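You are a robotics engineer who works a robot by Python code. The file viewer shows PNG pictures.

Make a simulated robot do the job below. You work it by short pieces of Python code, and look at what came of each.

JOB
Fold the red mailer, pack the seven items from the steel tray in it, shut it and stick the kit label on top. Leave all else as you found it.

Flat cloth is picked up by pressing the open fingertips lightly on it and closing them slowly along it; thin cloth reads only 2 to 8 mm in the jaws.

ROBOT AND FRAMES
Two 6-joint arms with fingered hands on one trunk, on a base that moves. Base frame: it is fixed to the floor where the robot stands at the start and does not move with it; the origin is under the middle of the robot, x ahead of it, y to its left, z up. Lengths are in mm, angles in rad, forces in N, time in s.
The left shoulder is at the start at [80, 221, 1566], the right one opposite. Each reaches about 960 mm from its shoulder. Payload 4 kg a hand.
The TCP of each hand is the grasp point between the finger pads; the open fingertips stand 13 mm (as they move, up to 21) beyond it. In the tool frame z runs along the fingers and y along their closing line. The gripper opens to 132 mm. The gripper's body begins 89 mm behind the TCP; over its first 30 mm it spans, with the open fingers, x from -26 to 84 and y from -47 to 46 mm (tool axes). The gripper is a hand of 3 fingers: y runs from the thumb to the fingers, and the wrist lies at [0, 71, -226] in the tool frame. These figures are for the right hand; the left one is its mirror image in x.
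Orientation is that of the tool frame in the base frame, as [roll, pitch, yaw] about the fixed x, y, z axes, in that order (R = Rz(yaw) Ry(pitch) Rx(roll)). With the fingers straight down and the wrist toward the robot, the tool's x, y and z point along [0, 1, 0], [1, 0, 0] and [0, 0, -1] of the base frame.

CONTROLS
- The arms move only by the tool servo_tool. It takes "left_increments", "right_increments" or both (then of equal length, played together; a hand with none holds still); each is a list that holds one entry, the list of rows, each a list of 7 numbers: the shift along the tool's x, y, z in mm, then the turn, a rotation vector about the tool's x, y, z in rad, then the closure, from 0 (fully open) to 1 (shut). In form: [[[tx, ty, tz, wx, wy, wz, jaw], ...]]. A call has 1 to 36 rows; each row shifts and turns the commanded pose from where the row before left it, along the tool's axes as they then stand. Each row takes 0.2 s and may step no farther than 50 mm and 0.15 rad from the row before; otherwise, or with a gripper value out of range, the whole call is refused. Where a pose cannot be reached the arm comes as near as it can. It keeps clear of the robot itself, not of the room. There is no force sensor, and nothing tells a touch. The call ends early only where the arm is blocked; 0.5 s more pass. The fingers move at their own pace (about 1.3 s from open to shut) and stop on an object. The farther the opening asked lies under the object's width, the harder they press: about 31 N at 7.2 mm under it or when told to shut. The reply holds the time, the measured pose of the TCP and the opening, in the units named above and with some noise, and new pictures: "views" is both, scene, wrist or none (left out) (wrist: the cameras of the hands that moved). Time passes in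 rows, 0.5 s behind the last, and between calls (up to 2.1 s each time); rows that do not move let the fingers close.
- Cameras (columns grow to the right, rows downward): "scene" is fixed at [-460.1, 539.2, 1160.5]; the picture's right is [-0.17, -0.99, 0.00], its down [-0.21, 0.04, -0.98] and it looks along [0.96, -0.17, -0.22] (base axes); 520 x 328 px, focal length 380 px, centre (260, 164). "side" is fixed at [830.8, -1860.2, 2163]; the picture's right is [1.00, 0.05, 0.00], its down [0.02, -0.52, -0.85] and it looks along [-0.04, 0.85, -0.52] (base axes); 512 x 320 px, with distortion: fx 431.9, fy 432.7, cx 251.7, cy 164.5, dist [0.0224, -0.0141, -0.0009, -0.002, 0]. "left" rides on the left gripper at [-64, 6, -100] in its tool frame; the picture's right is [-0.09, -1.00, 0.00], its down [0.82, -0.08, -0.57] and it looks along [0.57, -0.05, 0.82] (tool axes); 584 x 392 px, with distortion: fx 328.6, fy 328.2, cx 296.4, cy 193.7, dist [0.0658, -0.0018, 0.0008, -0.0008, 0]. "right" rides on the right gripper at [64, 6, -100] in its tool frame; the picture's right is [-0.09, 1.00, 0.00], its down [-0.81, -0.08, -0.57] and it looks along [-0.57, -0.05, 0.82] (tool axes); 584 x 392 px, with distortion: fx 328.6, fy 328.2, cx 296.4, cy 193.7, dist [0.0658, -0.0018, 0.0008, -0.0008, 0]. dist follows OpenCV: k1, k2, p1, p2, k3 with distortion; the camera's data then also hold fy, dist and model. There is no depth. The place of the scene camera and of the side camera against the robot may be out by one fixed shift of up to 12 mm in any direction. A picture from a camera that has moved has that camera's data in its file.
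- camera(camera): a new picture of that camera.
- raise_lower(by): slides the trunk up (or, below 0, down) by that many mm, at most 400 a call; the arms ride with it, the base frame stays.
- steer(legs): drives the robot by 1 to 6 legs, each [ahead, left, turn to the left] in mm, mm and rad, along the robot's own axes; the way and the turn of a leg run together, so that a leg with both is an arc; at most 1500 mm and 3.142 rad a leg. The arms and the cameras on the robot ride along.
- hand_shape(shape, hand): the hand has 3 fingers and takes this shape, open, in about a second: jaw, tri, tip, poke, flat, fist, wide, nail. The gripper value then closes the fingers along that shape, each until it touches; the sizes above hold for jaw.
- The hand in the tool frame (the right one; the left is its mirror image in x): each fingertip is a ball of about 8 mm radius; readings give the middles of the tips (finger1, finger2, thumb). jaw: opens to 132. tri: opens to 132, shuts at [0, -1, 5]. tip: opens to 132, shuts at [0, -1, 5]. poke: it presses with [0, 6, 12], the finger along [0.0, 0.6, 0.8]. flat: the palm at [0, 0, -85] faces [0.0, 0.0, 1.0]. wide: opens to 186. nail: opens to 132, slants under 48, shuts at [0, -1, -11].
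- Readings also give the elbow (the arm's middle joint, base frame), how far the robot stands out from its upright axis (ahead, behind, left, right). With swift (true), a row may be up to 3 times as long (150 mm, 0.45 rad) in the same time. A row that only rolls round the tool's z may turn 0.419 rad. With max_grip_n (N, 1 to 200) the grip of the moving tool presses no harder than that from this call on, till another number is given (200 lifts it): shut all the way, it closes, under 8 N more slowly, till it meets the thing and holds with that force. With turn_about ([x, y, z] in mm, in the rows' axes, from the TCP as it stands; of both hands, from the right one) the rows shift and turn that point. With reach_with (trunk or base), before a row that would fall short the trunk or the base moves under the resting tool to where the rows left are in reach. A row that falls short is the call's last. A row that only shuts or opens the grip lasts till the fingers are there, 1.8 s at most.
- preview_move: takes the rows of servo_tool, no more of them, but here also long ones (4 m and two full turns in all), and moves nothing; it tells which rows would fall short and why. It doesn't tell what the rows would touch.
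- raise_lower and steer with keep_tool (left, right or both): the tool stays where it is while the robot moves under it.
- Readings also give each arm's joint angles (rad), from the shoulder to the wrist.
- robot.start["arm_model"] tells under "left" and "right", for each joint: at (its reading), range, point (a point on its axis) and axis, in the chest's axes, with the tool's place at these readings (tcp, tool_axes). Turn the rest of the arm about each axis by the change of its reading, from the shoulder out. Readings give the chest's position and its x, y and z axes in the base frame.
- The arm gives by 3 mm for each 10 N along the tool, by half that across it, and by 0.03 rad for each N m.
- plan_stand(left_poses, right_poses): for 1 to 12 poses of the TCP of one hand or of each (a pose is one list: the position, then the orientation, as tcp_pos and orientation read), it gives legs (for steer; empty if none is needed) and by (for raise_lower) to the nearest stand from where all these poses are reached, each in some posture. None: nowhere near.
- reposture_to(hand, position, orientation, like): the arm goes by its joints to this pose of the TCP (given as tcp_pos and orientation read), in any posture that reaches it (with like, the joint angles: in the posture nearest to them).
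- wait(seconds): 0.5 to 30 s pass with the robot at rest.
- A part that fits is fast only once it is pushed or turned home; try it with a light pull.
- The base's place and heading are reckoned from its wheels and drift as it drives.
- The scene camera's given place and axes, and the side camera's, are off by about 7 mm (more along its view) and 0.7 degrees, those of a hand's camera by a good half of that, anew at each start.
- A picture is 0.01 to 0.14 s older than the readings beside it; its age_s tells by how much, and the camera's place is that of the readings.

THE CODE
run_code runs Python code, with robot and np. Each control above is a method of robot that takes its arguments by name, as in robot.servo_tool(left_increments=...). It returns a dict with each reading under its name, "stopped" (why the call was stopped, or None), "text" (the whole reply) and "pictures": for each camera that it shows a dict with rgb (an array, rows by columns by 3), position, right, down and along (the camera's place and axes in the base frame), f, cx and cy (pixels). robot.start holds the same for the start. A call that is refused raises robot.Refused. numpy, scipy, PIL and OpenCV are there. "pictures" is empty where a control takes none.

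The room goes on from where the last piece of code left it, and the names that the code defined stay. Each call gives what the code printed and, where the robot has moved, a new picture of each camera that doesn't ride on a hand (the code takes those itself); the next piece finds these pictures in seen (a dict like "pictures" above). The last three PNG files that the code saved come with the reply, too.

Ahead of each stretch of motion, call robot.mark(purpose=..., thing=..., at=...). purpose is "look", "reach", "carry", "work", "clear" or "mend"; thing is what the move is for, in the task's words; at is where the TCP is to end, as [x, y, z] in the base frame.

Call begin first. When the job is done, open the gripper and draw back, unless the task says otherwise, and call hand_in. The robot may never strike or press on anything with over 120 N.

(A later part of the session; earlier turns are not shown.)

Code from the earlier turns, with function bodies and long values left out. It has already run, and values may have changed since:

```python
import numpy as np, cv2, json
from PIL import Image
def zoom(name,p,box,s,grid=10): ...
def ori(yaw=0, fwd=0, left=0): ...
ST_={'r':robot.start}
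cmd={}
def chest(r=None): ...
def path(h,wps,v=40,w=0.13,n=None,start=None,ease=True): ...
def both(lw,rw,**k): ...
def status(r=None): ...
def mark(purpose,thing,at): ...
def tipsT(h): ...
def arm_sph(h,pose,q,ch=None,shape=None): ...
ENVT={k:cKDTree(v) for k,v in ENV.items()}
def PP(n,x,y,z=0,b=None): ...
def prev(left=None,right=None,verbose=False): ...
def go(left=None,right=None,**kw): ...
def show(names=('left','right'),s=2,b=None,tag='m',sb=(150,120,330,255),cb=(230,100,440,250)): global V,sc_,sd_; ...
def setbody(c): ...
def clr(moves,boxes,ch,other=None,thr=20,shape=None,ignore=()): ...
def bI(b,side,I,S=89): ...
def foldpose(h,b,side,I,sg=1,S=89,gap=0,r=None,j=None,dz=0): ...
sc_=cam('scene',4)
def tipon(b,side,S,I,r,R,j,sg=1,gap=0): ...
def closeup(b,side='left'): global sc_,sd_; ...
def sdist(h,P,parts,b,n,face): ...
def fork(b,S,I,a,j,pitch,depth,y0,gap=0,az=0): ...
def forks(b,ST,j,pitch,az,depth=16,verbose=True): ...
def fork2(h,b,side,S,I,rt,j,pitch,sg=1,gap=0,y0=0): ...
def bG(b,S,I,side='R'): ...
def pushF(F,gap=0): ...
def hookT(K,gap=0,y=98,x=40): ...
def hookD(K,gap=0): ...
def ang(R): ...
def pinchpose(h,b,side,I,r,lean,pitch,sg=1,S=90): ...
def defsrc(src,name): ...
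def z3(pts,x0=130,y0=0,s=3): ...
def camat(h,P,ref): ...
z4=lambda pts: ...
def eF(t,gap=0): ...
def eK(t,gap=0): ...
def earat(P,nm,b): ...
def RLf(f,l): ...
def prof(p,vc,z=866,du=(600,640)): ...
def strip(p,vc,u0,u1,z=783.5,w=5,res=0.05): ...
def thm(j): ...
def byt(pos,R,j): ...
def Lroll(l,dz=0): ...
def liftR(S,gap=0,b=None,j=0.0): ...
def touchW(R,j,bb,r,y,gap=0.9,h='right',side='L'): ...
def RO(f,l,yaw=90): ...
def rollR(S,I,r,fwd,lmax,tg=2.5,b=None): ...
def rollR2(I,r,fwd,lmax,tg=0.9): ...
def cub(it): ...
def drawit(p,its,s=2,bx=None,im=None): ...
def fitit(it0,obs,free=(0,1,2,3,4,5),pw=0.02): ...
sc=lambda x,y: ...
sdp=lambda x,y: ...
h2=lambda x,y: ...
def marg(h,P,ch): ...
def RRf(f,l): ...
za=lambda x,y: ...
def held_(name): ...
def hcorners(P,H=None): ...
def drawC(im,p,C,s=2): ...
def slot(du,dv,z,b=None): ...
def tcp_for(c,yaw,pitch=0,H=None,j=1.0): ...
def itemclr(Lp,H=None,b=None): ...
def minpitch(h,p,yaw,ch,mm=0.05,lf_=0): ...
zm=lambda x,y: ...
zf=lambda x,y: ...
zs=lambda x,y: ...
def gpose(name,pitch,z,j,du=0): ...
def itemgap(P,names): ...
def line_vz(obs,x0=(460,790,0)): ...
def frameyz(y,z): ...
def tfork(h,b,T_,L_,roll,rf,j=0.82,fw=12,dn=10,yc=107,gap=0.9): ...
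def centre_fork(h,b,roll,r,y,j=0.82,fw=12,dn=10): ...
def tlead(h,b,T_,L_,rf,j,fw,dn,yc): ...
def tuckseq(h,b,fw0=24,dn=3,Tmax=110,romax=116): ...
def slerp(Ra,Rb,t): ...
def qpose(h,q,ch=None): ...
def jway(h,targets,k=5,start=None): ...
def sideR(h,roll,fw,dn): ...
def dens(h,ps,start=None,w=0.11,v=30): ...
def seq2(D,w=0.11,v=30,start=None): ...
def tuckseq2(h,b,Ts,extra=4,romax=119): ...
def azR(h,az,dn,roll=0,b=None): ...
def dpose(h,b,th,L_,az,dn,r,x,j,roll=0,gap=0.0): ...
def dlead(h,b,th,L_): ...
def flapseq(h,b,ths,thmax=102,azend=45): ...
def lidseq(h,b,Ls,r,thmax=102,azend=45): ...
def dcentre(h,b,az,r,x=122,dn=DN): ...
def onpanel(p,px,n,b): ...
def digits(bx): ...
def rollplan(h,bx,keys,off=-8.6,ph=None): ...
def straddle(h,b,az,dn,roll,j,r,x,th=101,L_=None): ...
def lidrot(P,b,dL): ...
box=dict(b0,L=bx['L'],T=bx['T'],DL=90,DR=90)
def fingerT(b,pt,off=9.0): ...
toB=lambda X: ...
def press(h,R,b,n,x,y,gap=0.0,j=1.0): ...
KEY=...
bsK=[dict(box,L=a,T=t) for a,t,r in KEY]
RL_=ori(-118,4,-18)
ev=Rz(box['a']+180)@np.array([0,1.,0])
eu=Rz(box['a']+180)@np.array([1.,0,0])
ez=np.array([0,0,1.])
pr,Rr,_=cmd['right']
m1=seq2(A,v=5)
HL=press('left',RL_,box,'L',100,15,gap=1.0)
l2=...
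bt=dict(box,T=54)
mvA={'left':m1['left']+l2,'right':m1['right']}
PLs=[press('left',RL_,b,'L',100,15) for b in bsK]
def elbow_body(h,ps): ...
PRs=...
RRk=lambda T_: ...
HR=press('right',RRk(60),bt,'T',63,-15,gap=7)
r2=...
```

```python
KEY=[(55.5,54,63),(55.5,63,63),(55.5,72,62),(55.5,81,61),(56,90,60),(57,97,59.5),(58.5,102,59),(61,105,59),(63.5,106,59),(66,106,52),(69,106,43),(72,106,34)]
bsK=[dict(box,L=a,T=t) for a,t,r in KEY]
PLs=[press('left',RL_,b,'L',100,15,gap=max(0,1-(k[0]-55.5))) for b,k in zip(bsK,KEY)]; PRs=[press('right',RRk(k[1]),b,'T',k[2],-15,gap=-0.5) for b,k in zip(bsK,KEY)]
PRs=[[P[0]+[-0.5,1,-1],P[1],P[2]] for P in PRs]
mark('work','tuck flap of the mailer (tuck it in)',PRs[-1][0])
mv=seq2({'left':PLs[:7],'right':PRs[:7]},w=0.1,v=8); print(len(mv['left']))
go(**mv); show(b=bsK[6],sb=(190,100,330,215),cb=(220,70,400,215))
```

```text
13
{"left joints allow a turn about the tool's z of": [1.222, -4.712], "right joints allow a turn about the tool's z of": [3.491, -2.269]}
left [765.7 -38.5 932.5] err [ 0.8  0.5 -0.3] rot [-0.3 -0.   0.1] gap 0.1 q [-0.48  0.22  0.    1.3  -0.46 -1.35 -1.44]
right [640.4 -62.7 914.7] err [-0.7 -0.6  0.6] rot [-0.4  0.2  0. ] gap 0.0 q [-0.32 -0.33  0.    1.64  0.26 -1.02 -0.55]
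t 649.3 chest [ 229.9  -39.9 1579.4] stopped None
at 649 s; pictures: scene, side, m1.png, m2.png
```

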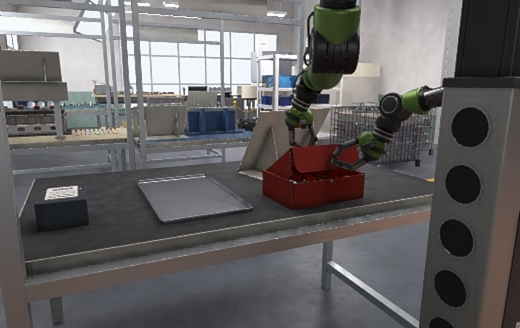

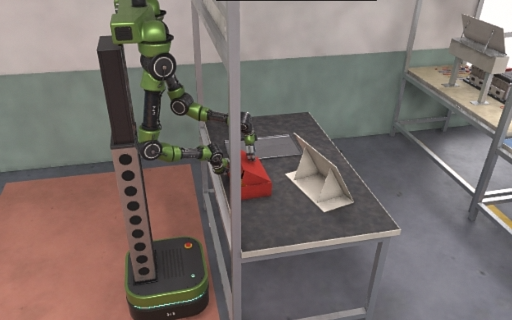

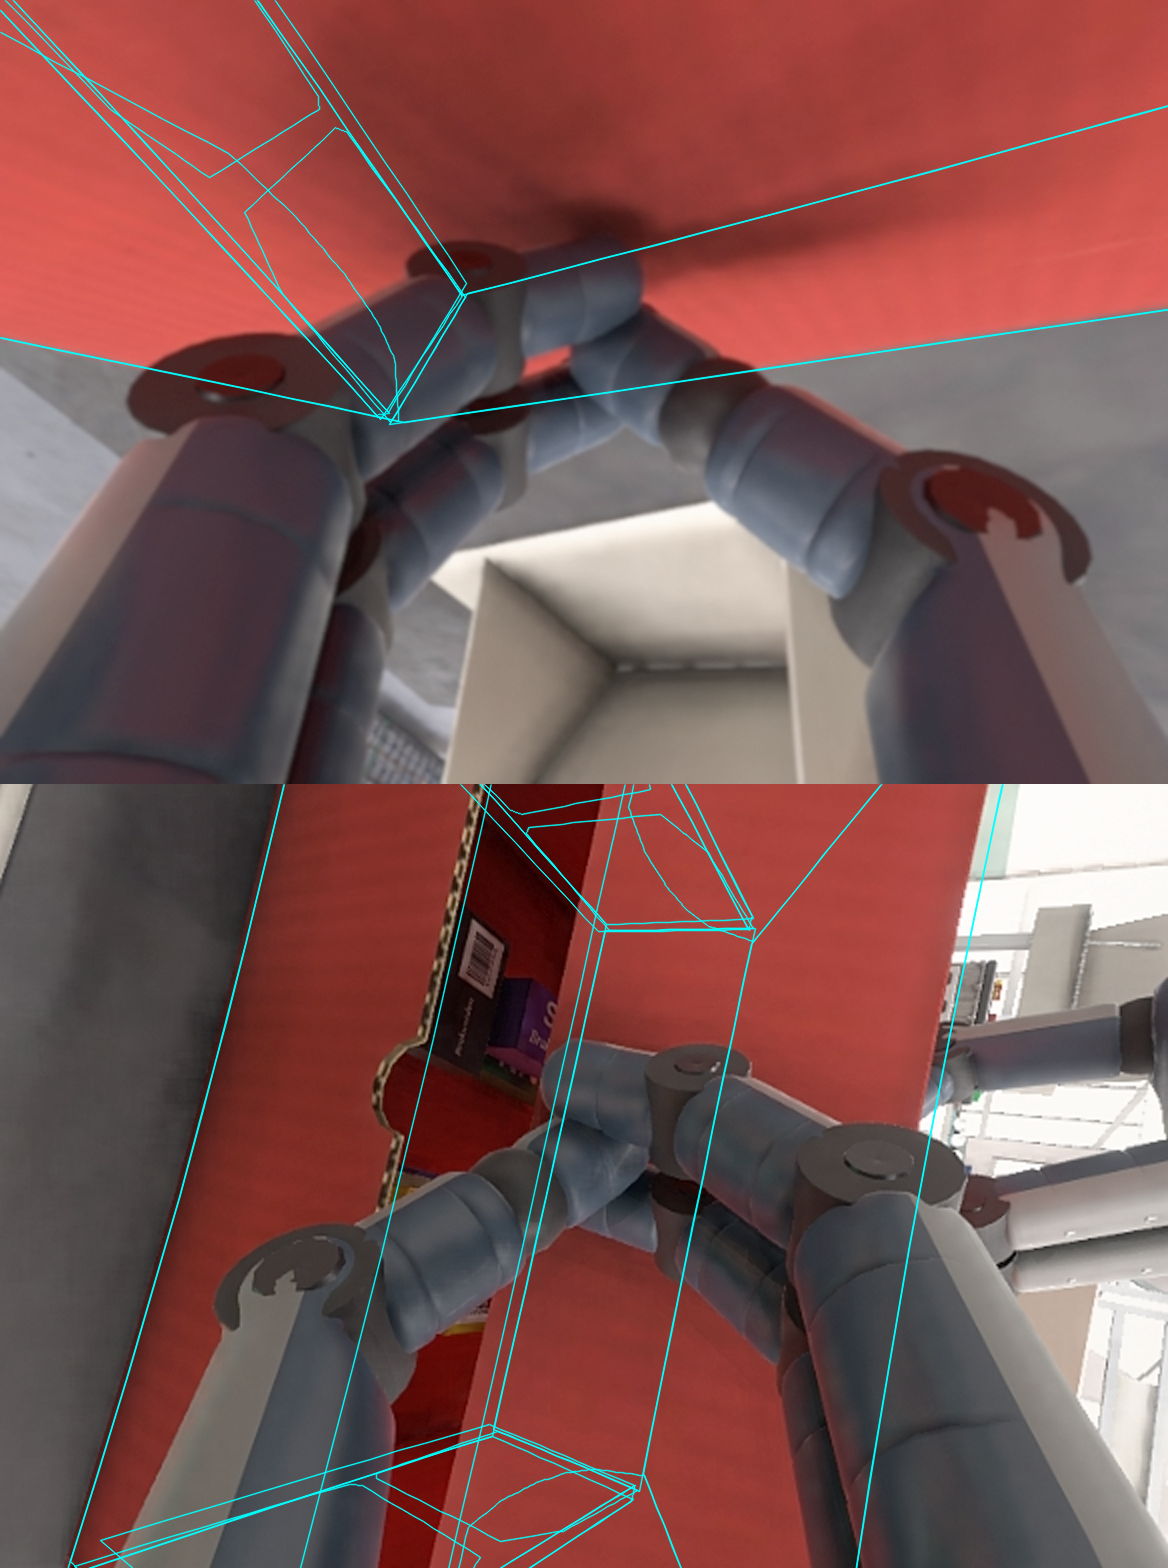

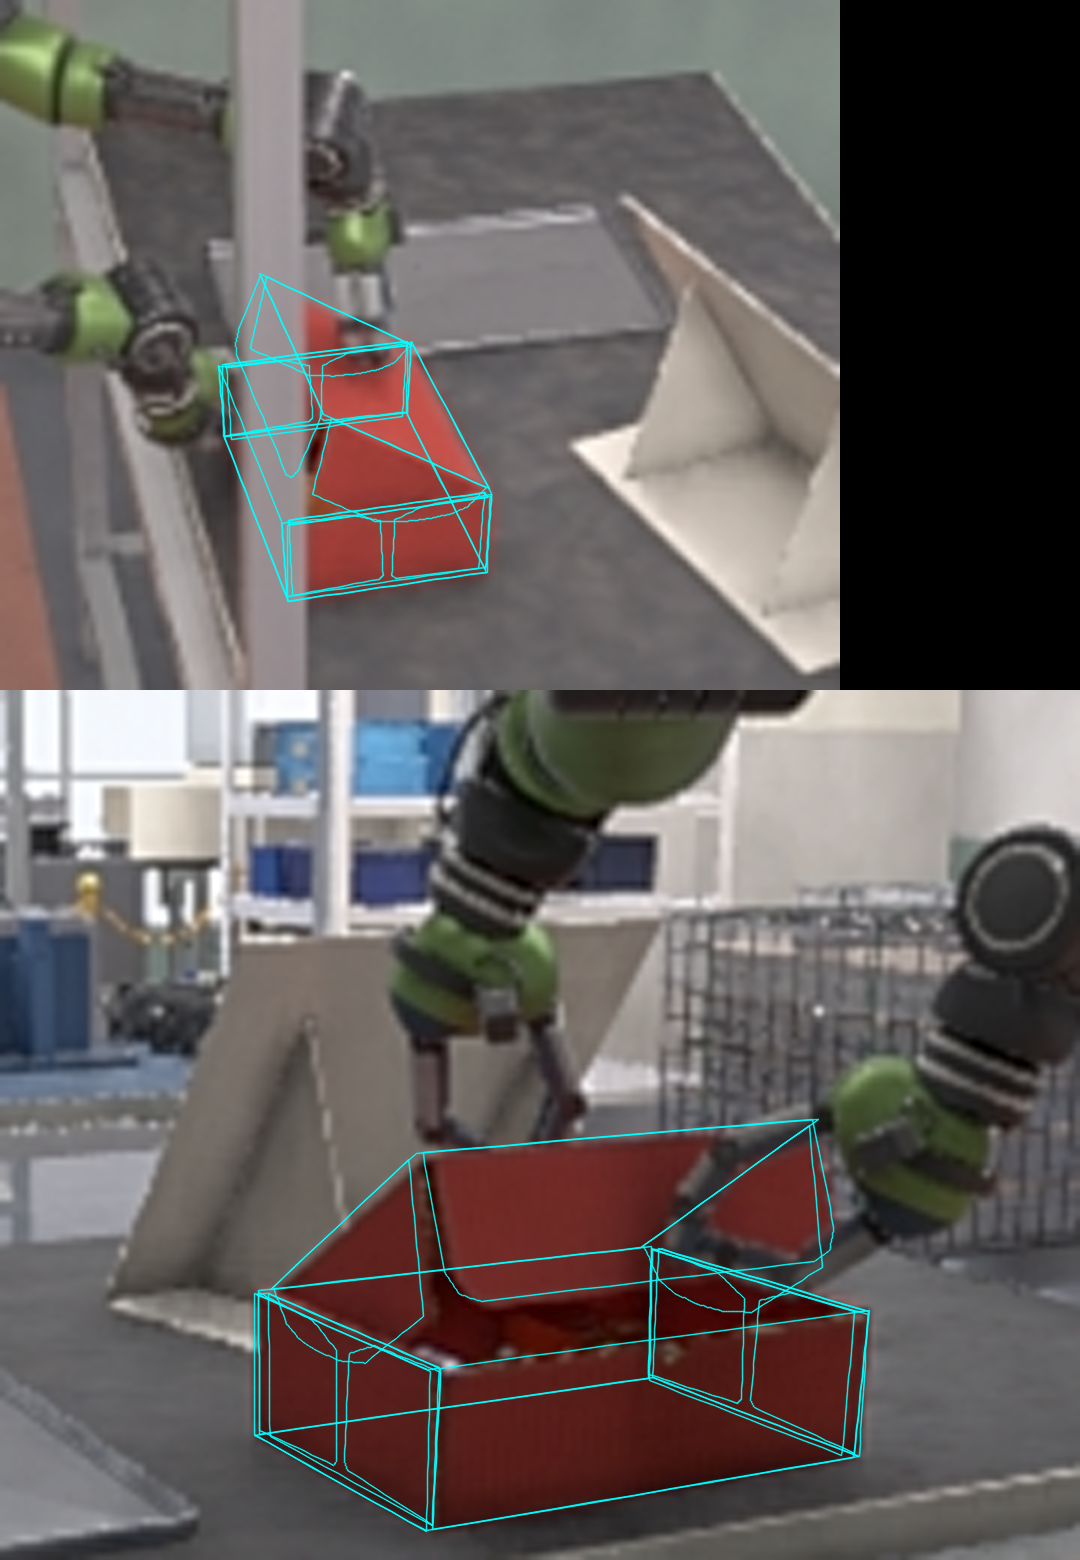

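```python
mv=seq2({'left':PLs[7:],'right':PRs[7:]},w=0.1,v=4); print(len(mv['left']))
go(**mv); show(b=bsK[-1],sb=(190,100,330,215),cb=(220,70,400,215))
```

```text
12
{"left joints allow a turn about the tool's z of": [1.222, -4.712], "right joints allow a turn about the tool's z of": [3.491, -2.269]}
left [753.9 -38.9 916.5] err [1.4 0.5 3.7] rot [-0.3 -0.   0.1] gap 0.1 q [-0.49  0.2   0.    1.27 -0.47 -1.31 -1.4 ]
right [639.3 -62.9 894.8] err [-1.3 -0.8  0.5] rot [-0.5  0.4 -0.1] gap 0.0 q [-0.31 -0.32  0.    1.55  0.29 -0.93 -0.59]
t 652.2 chest [ 229.8  -40.  1579.4] stopped None
at 652 s; pictures: scene, side, m1.png, m2.png
```

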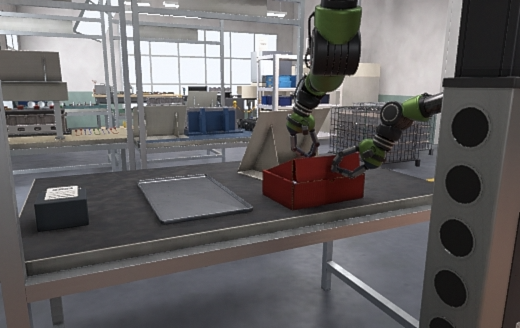

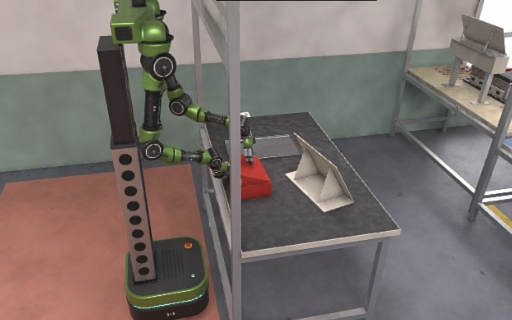

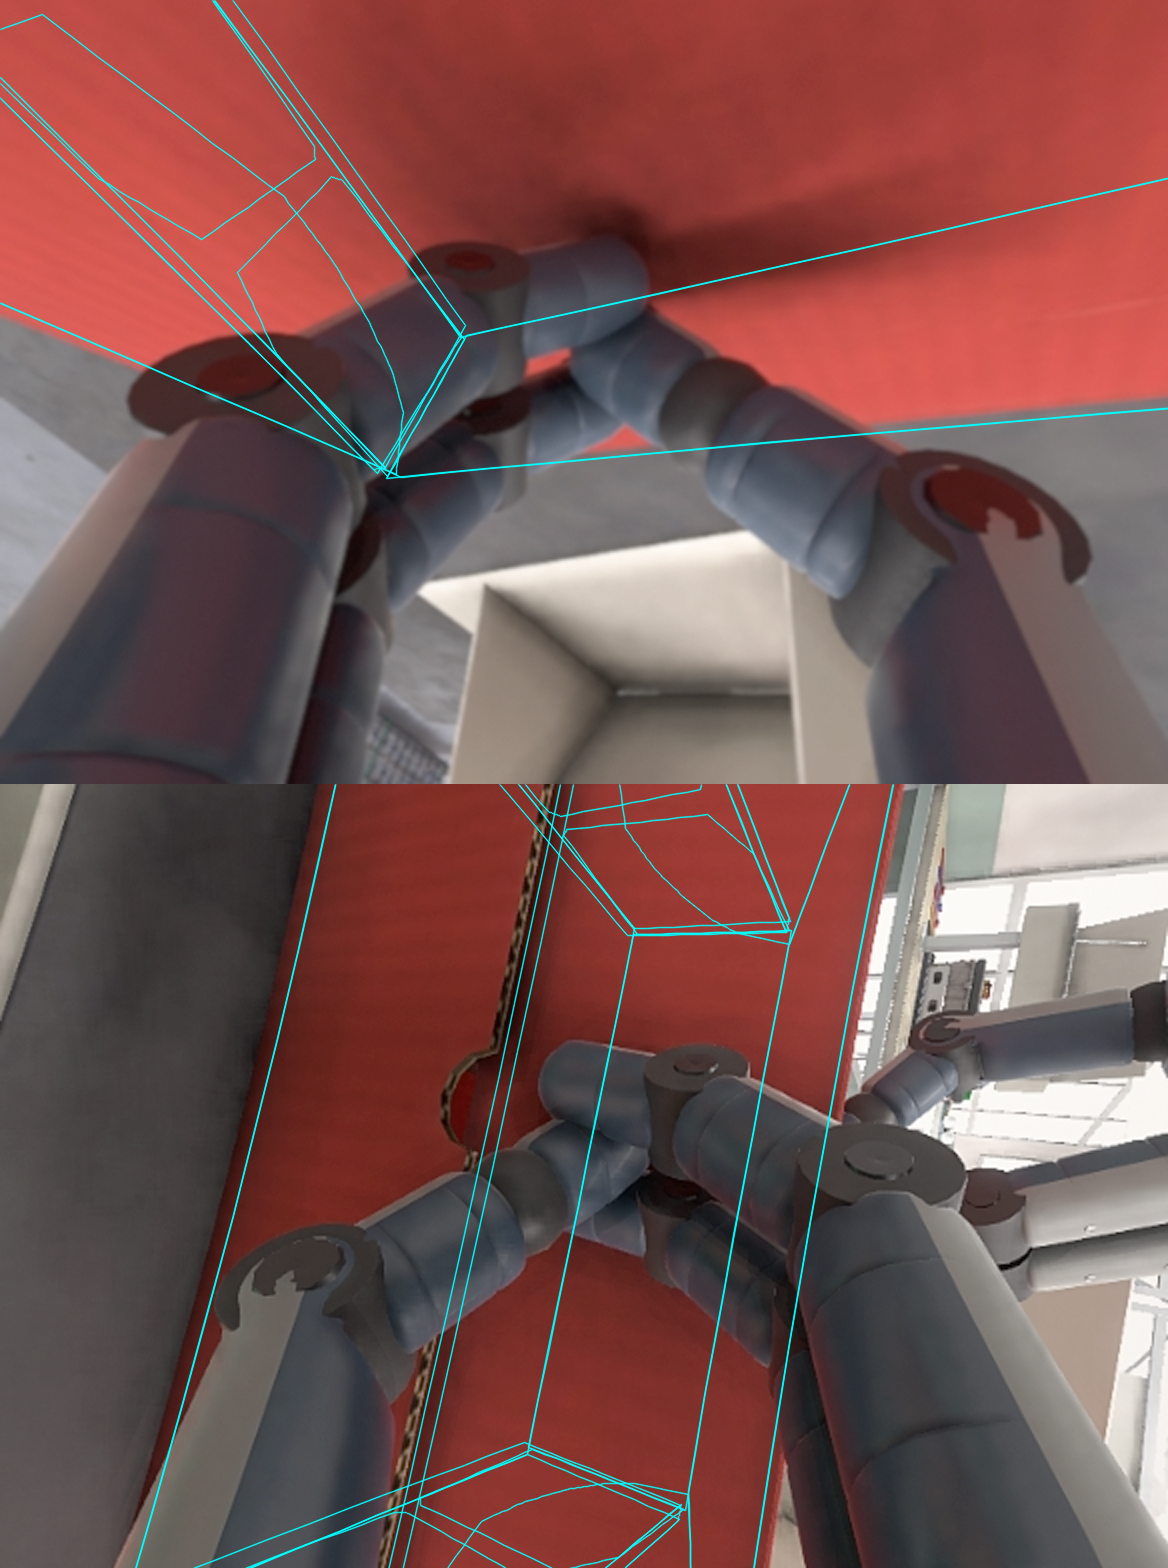

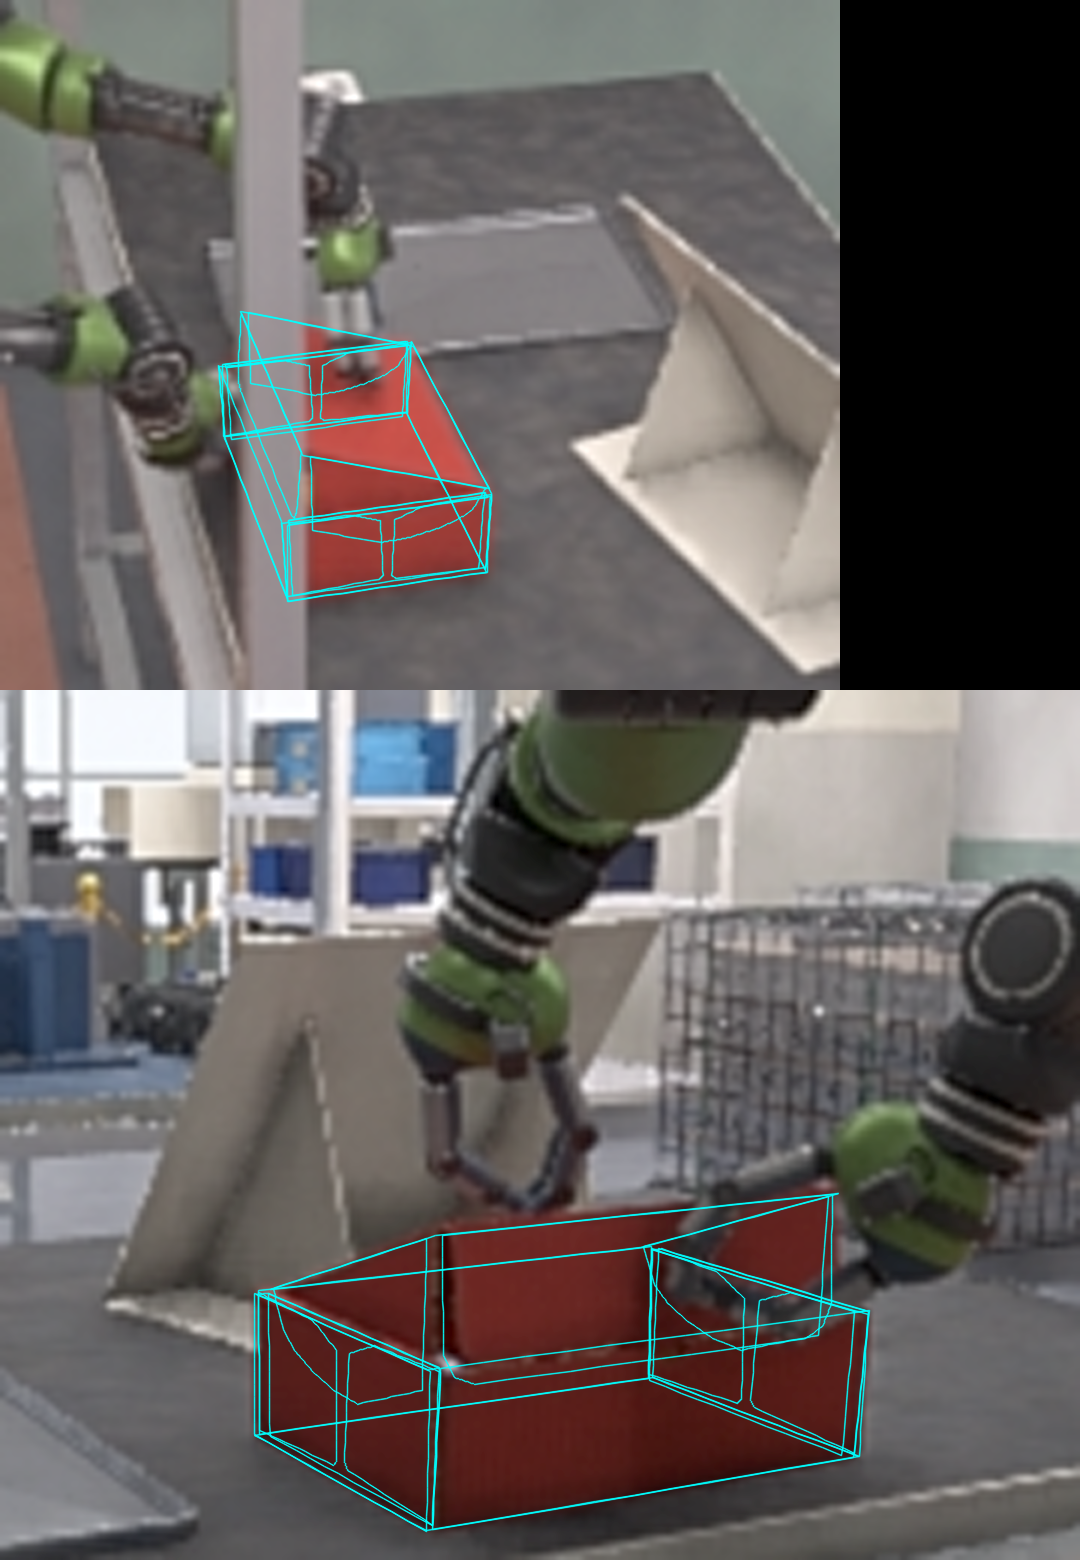

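```python
import inspect
print(box)
status()
```

```text
    ML=child(MK,(83,0,0),0,b['L']); P['L']=(ML,rect(b.get('LL',180),128)); P['T']=(child(ML,(b.get('LL',180),0,0),0,b['T']),np.array([[0,-124],[60,-124],[72,-118],[77,-106],[77,106],[72,118],[60,124],[0,124]]))
    for n,s in (('DL',-1),('DR',1)):
        P[n]=(child(ML,(0,128*s,0),90*s,b[n]),np.array([[0,3],[24,7],[37,17],[50,33],[63,54],[73,78],[73,146],[0,174]])*[1,-s])
    for n,s in (('L',1),('R',-1)):
        MS=child(M0,(0,W2*s,0),90*s,b['S'+n]); P['S'+n]=(MS,rect(82,92.5))
        J=b.get('J'+n,b['I'+n]/2); M2=child(MS,(82,0,0),0,J); P['s'+n]=(M2,rect(7,90)); P['I'+n]=(child(M2,(7,0,0),0,b['I'+n]-J),rect(82,89.5,86.5))
    return P

{'c': array([737.91, -51.19, 782.  ]), 'a': -177.9, 'F': 87, 'K': 88, 'L': 55.44581715944228, 'T': 63.134608895425814, 'DL': 90, 'DR': 90, 'FL': 90, 'FR': 90, 'KL': 90, 'KR': 90, 'SL': 90, 'SR': 90, 'IL': 180, 'IR': 180, 'tilt': array([[1., 0., 0.],
       [0., 1., 0.],
       [0., 0., 1.]]), 'tx': 0.0, 'ty': 0.0, 'JR': 90, 'JL': 88, 'LL': 182}
left [753.9 -38.9 916.5] err [1.4 0.5 3.7] rot [-0.3 -0.   0.1] gap 0.1 q [-0.49  0.2   0.    1.27 -0.47 -1.31 -1.4 ]
right [639.3 -62.9 894.8] err [-1.3 -0.8  0.5] rot [-0.5  0.4 -0.1] gap 0.0 q [-0.31 -0.32  0.    1.55  0.29 -0.93 -0.59]
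t 652.2 chest [ 229.8  -40.  1579.4] stopped None
at 652 s; pictures: none, as the robot has not moved
```

```python
show(b=None,sb=(190,100,330,215),cb=(220,70,400,215))
for L in (72,76,80,84,88,92,94):
    b=dict(box,L=L,T=100)
    print(L,press('left',RL_,b,'L',100,15)[0].round(1), PP('L',182,0,0,b).round(1), PP('T',77,0,0,b).round(1))
print(PP('F',84,0,0,box))
print(cmd['left'][0],cmd['right'][0]); print(np.round(RL_,2)); print(np.round(cmd['right'][1],2))
print(tipsT('left') if True else '', tipsT('right'))
```

```text
72 [752.4 -39.4 912.8] [662.  -54.  927.2] [648.7 -54.5 851.4]
76 [749.7 -39.5 906.3] [658.1 -54.1 915.1] [650.1 -54.4 838.5]
80 [747.4 -39.6 899.7] [655.  -54.2 902.8] [652.4 -54.3 825.8]
84 [745.5 -39.7 892.9] [652.8 -54.3 890.3] [655.5 -54.2 813.3]
88 [744.2 -39.7 886.1] [651.5 -54.4 877.6] [659.6 -54.1 801.1]
92 [743.3 -39.7 879.1] [651.1 -54.4 864.9] [664.4 -53.9 789.1]
94 [743.  -39.7 875.6] [651.2 -54.4 858.6] [667.2 -53.8 783.3]
[641.38 -54.73 865.88]
[752.43 -39.4  912.75] [640.52 -62.11 894.29]
[[ 0.88 -0.47  0.07]
 [-0.43 -0.85 -0.31]
 [ 0.2   0.24 -0.95]]
[[-0.7   0.37  0.61]
 [ 0.71  0.27  0.65]
 [ 0.08  0.89 -0.45]]
[[742.67 -37.21 912.14]
 [764.3  -46.21 916.09]
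 [755.07 -36.81 914.31]] [[631.61 -53.06 893.38]
 [647.33 -72.02 890.16]
 [640.87 -62.29 896.42]]
at 652 s; pictures: m1.png, m2.png
```

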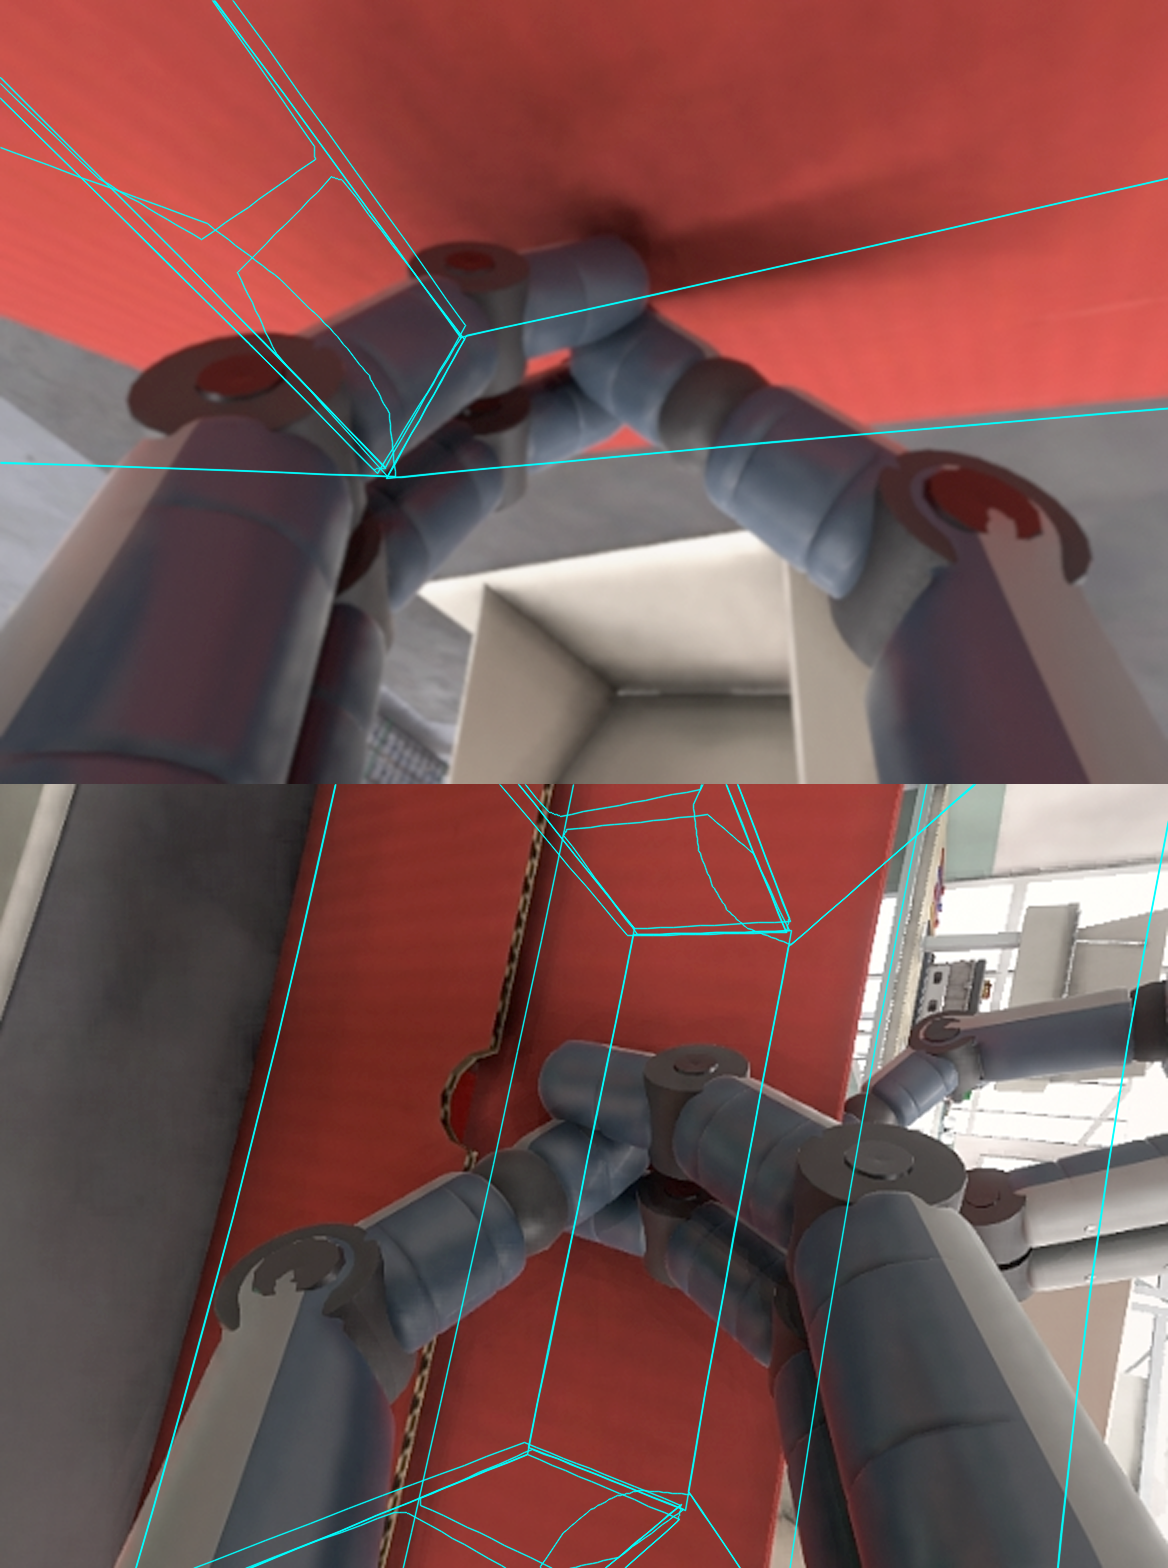

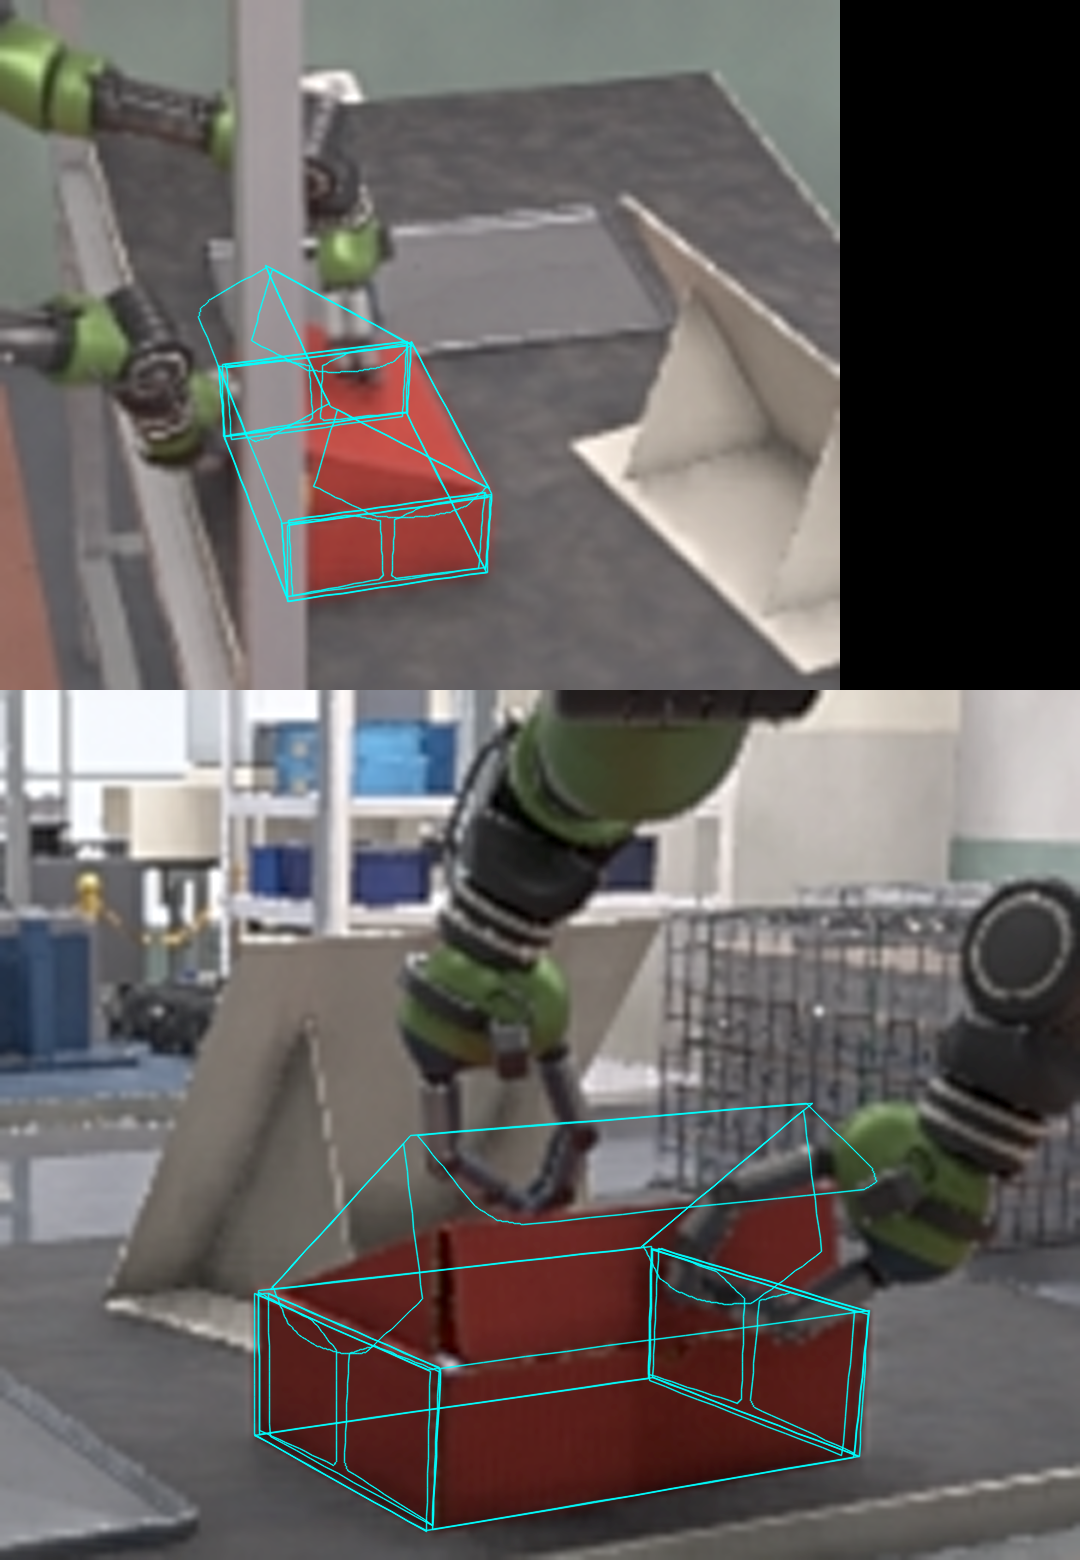

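```python
R0=cmd['right'][1]
Rr=azR('right',45,45,85)
Wr=[[cmd['right'][0]+[-14,-14,8],R0,1.0],[np.array([612,-112,950.]),Rr,1.0]]
pr=path('right',Wr,v=25)
print(len(pr),elbow_body('right',pr))
Wl=[press('left',RL_,dict(box,L=L,T=100),'L',100,15) for L in (76,80,84)]
mv=both(Wl,Wr,v=20)
print(len(mv['left']),prev(**mv))
```

```text
5 [52, 53, 54, 54, 53]
6 True
at 652 s; pictures: scene, side
```

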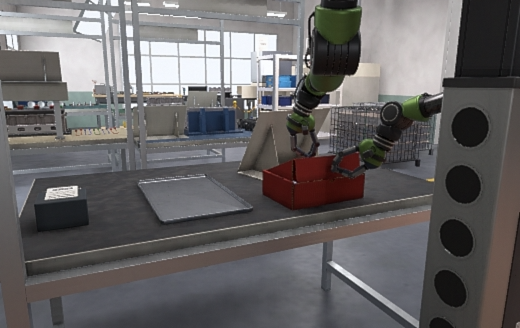

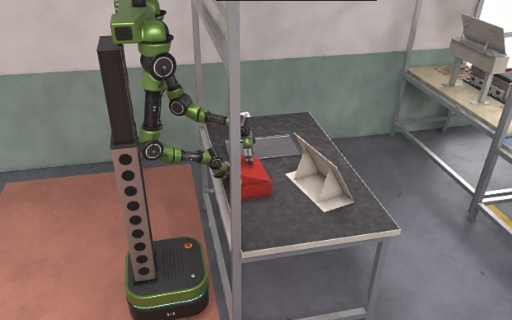

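```python
R0=np.array([[0,1,0],[1,0,0],[0,0,-1.]])
print(np.abs(ori(-118,4,-18)-RL_).max())
assert np.abs(ori(-118,4,-18)-RL_).max()<1e-6
mark('work','lid of the red mailer',Wl[-1][0])
go(**mv,tol=18)
bb=dict(box,L=83,T=97)
show(b=bb,sb=(190,100,330,215),cb=(220,70,400,215))
```

```text
0.0
{"left joints allow a turn about the tool's z of": [1.222, -4.712], "right joints allow a turn about the tool's z of": [3.665, -2.094]}
left [747.2 -37.  895.8] err [1.7 2.7 2.9] rot [-0.3 -0.   0. ] gap 0.1 q [-0.5   0.2   0.    1.22 -0.48 -1.26 -1.37]
right [ 611.  -113.6  950.9] err [-1.  -1.6  0.9] rot [-0.3  0.1  0.1] gap 0.0 q [-0.27 -0.37  0.    1.89  0.09 -1.48 -0.49]
t 654.1 chest [ 230.4  -39.7 1579.4] stopped None
at 654 s; pictures: scene, side, m1.png, m2.png
```

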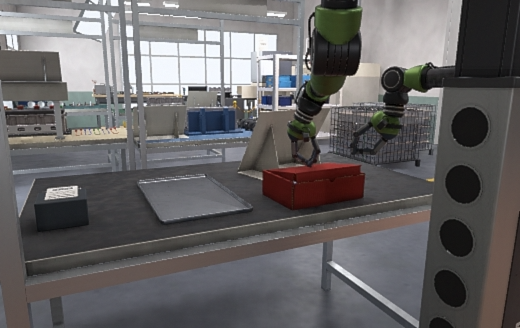

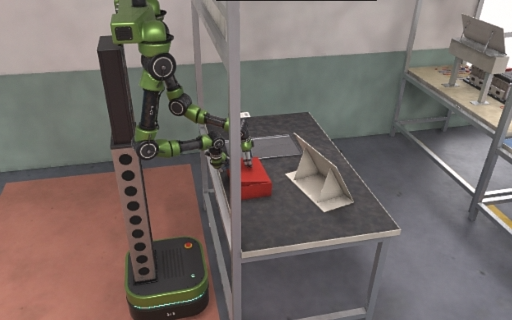

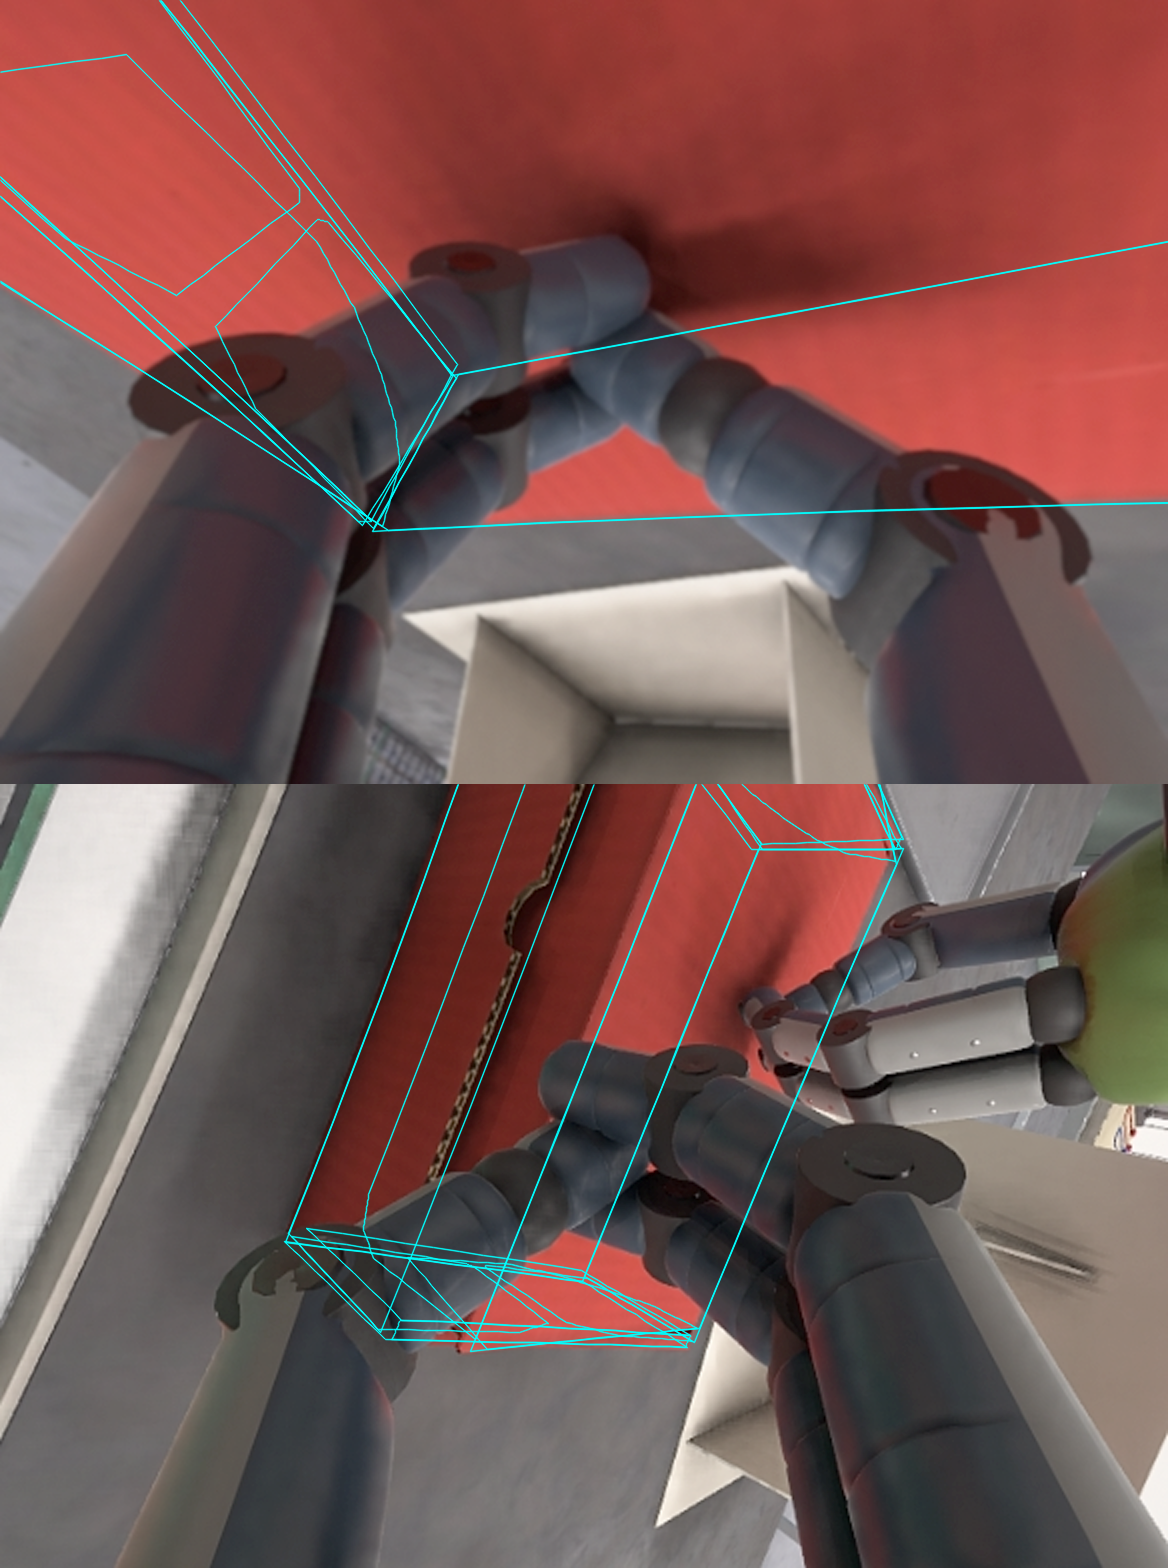

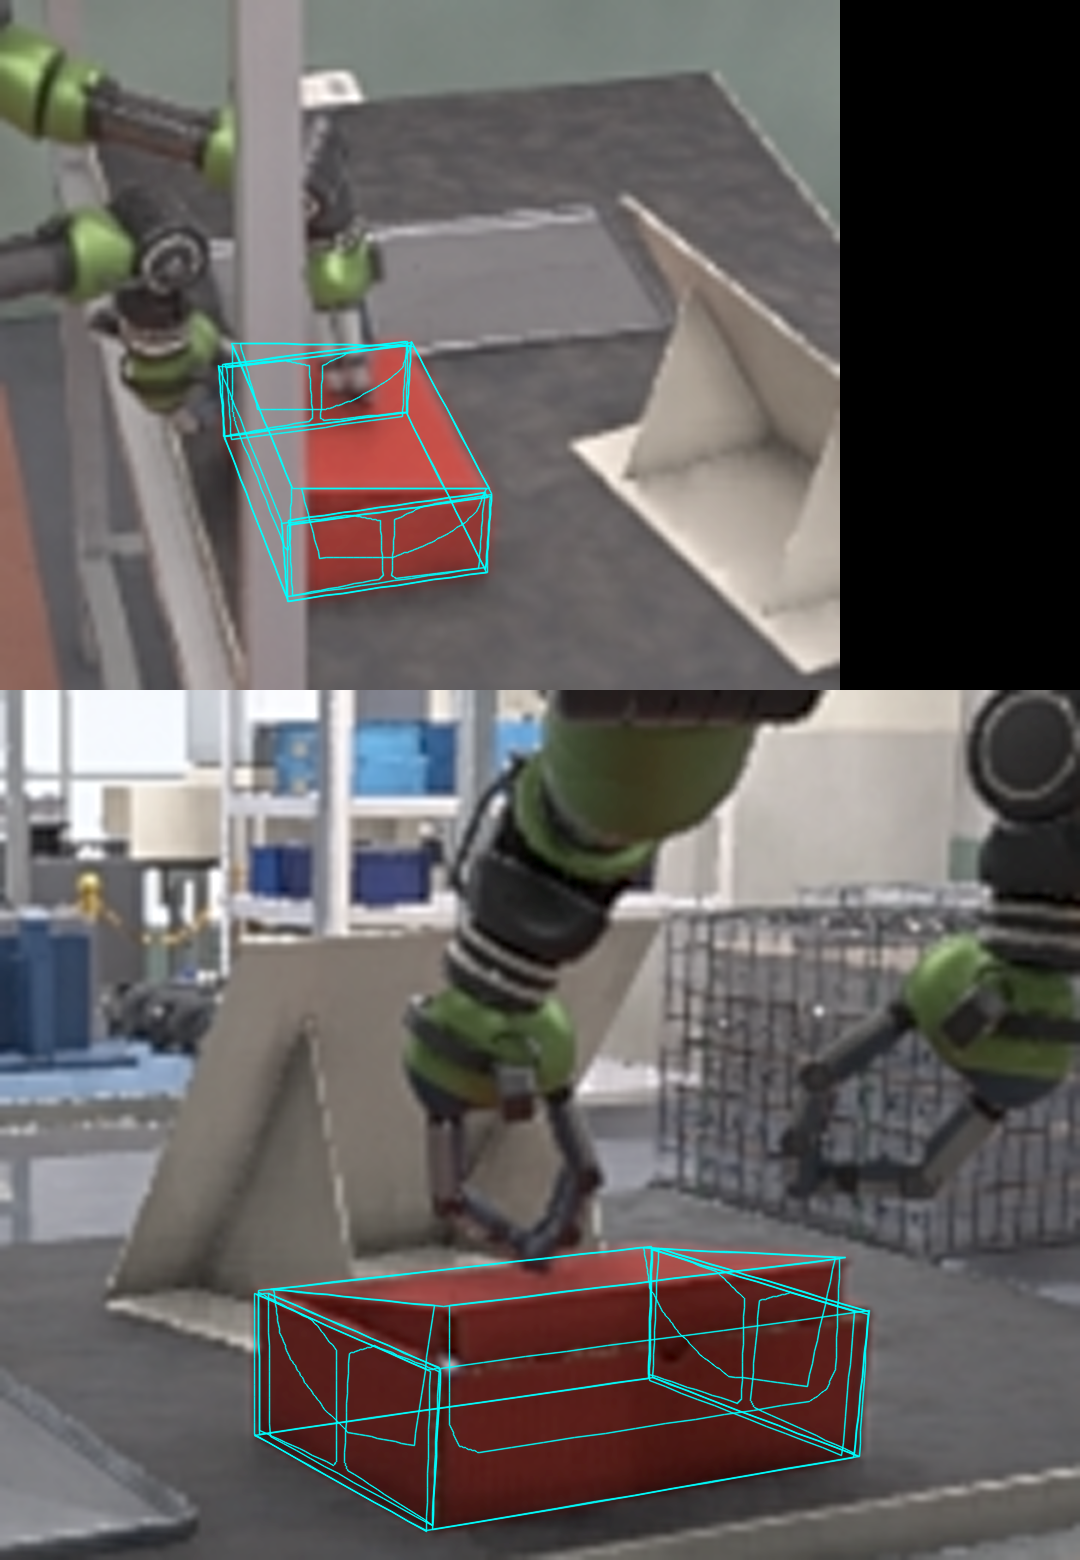

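```python
Wl=[press('left',RL_,dict(box,L=L,T=92),'L',100,15) for L in (88,92,94)]
mark('work','lid of the red mailer',Wl[-1][0])
go(left=path('left',Wl,v=6),tol=18)
bb=dict(box,L=92,T=92)
show(b=bb,sb=(190,100,330,215),cb=(220,70,400,215))
Image.fromarray(zoom(sc_,(250,140,380,220),8) if False else np.array(Image.fromarray(sc_['rgb'].astype(np.uint8)).crop((250,140,380,220)).resize((1040,640),Image.BICUBIC))).save('m3.png')
```

```text
{"left joints allow a turn about the tool's z of": [1.222, -4.887]}
left [743.8 -39.4 879.1] err [0.8 0.4 3.5] rot [-0.4  0.2 -0.1] gap 0.1 q [-0.5   0.21  0.    1.15 -0.48 -1.22 -1.34]
right [ 610.8 -113.3  951. ] err [-1.2 -1.3  1. ] rot [-0.3  0.1  0.1] gap 0.0 q [-0.27 -0.37  0.    1.89  0.09 -1.48 -0.49]
t 655.2 chest [ 229.7  -39.6 1579.5] stopped None
at 655 s; pictures: scene, side, m1.png, m2.png, m3.png
```

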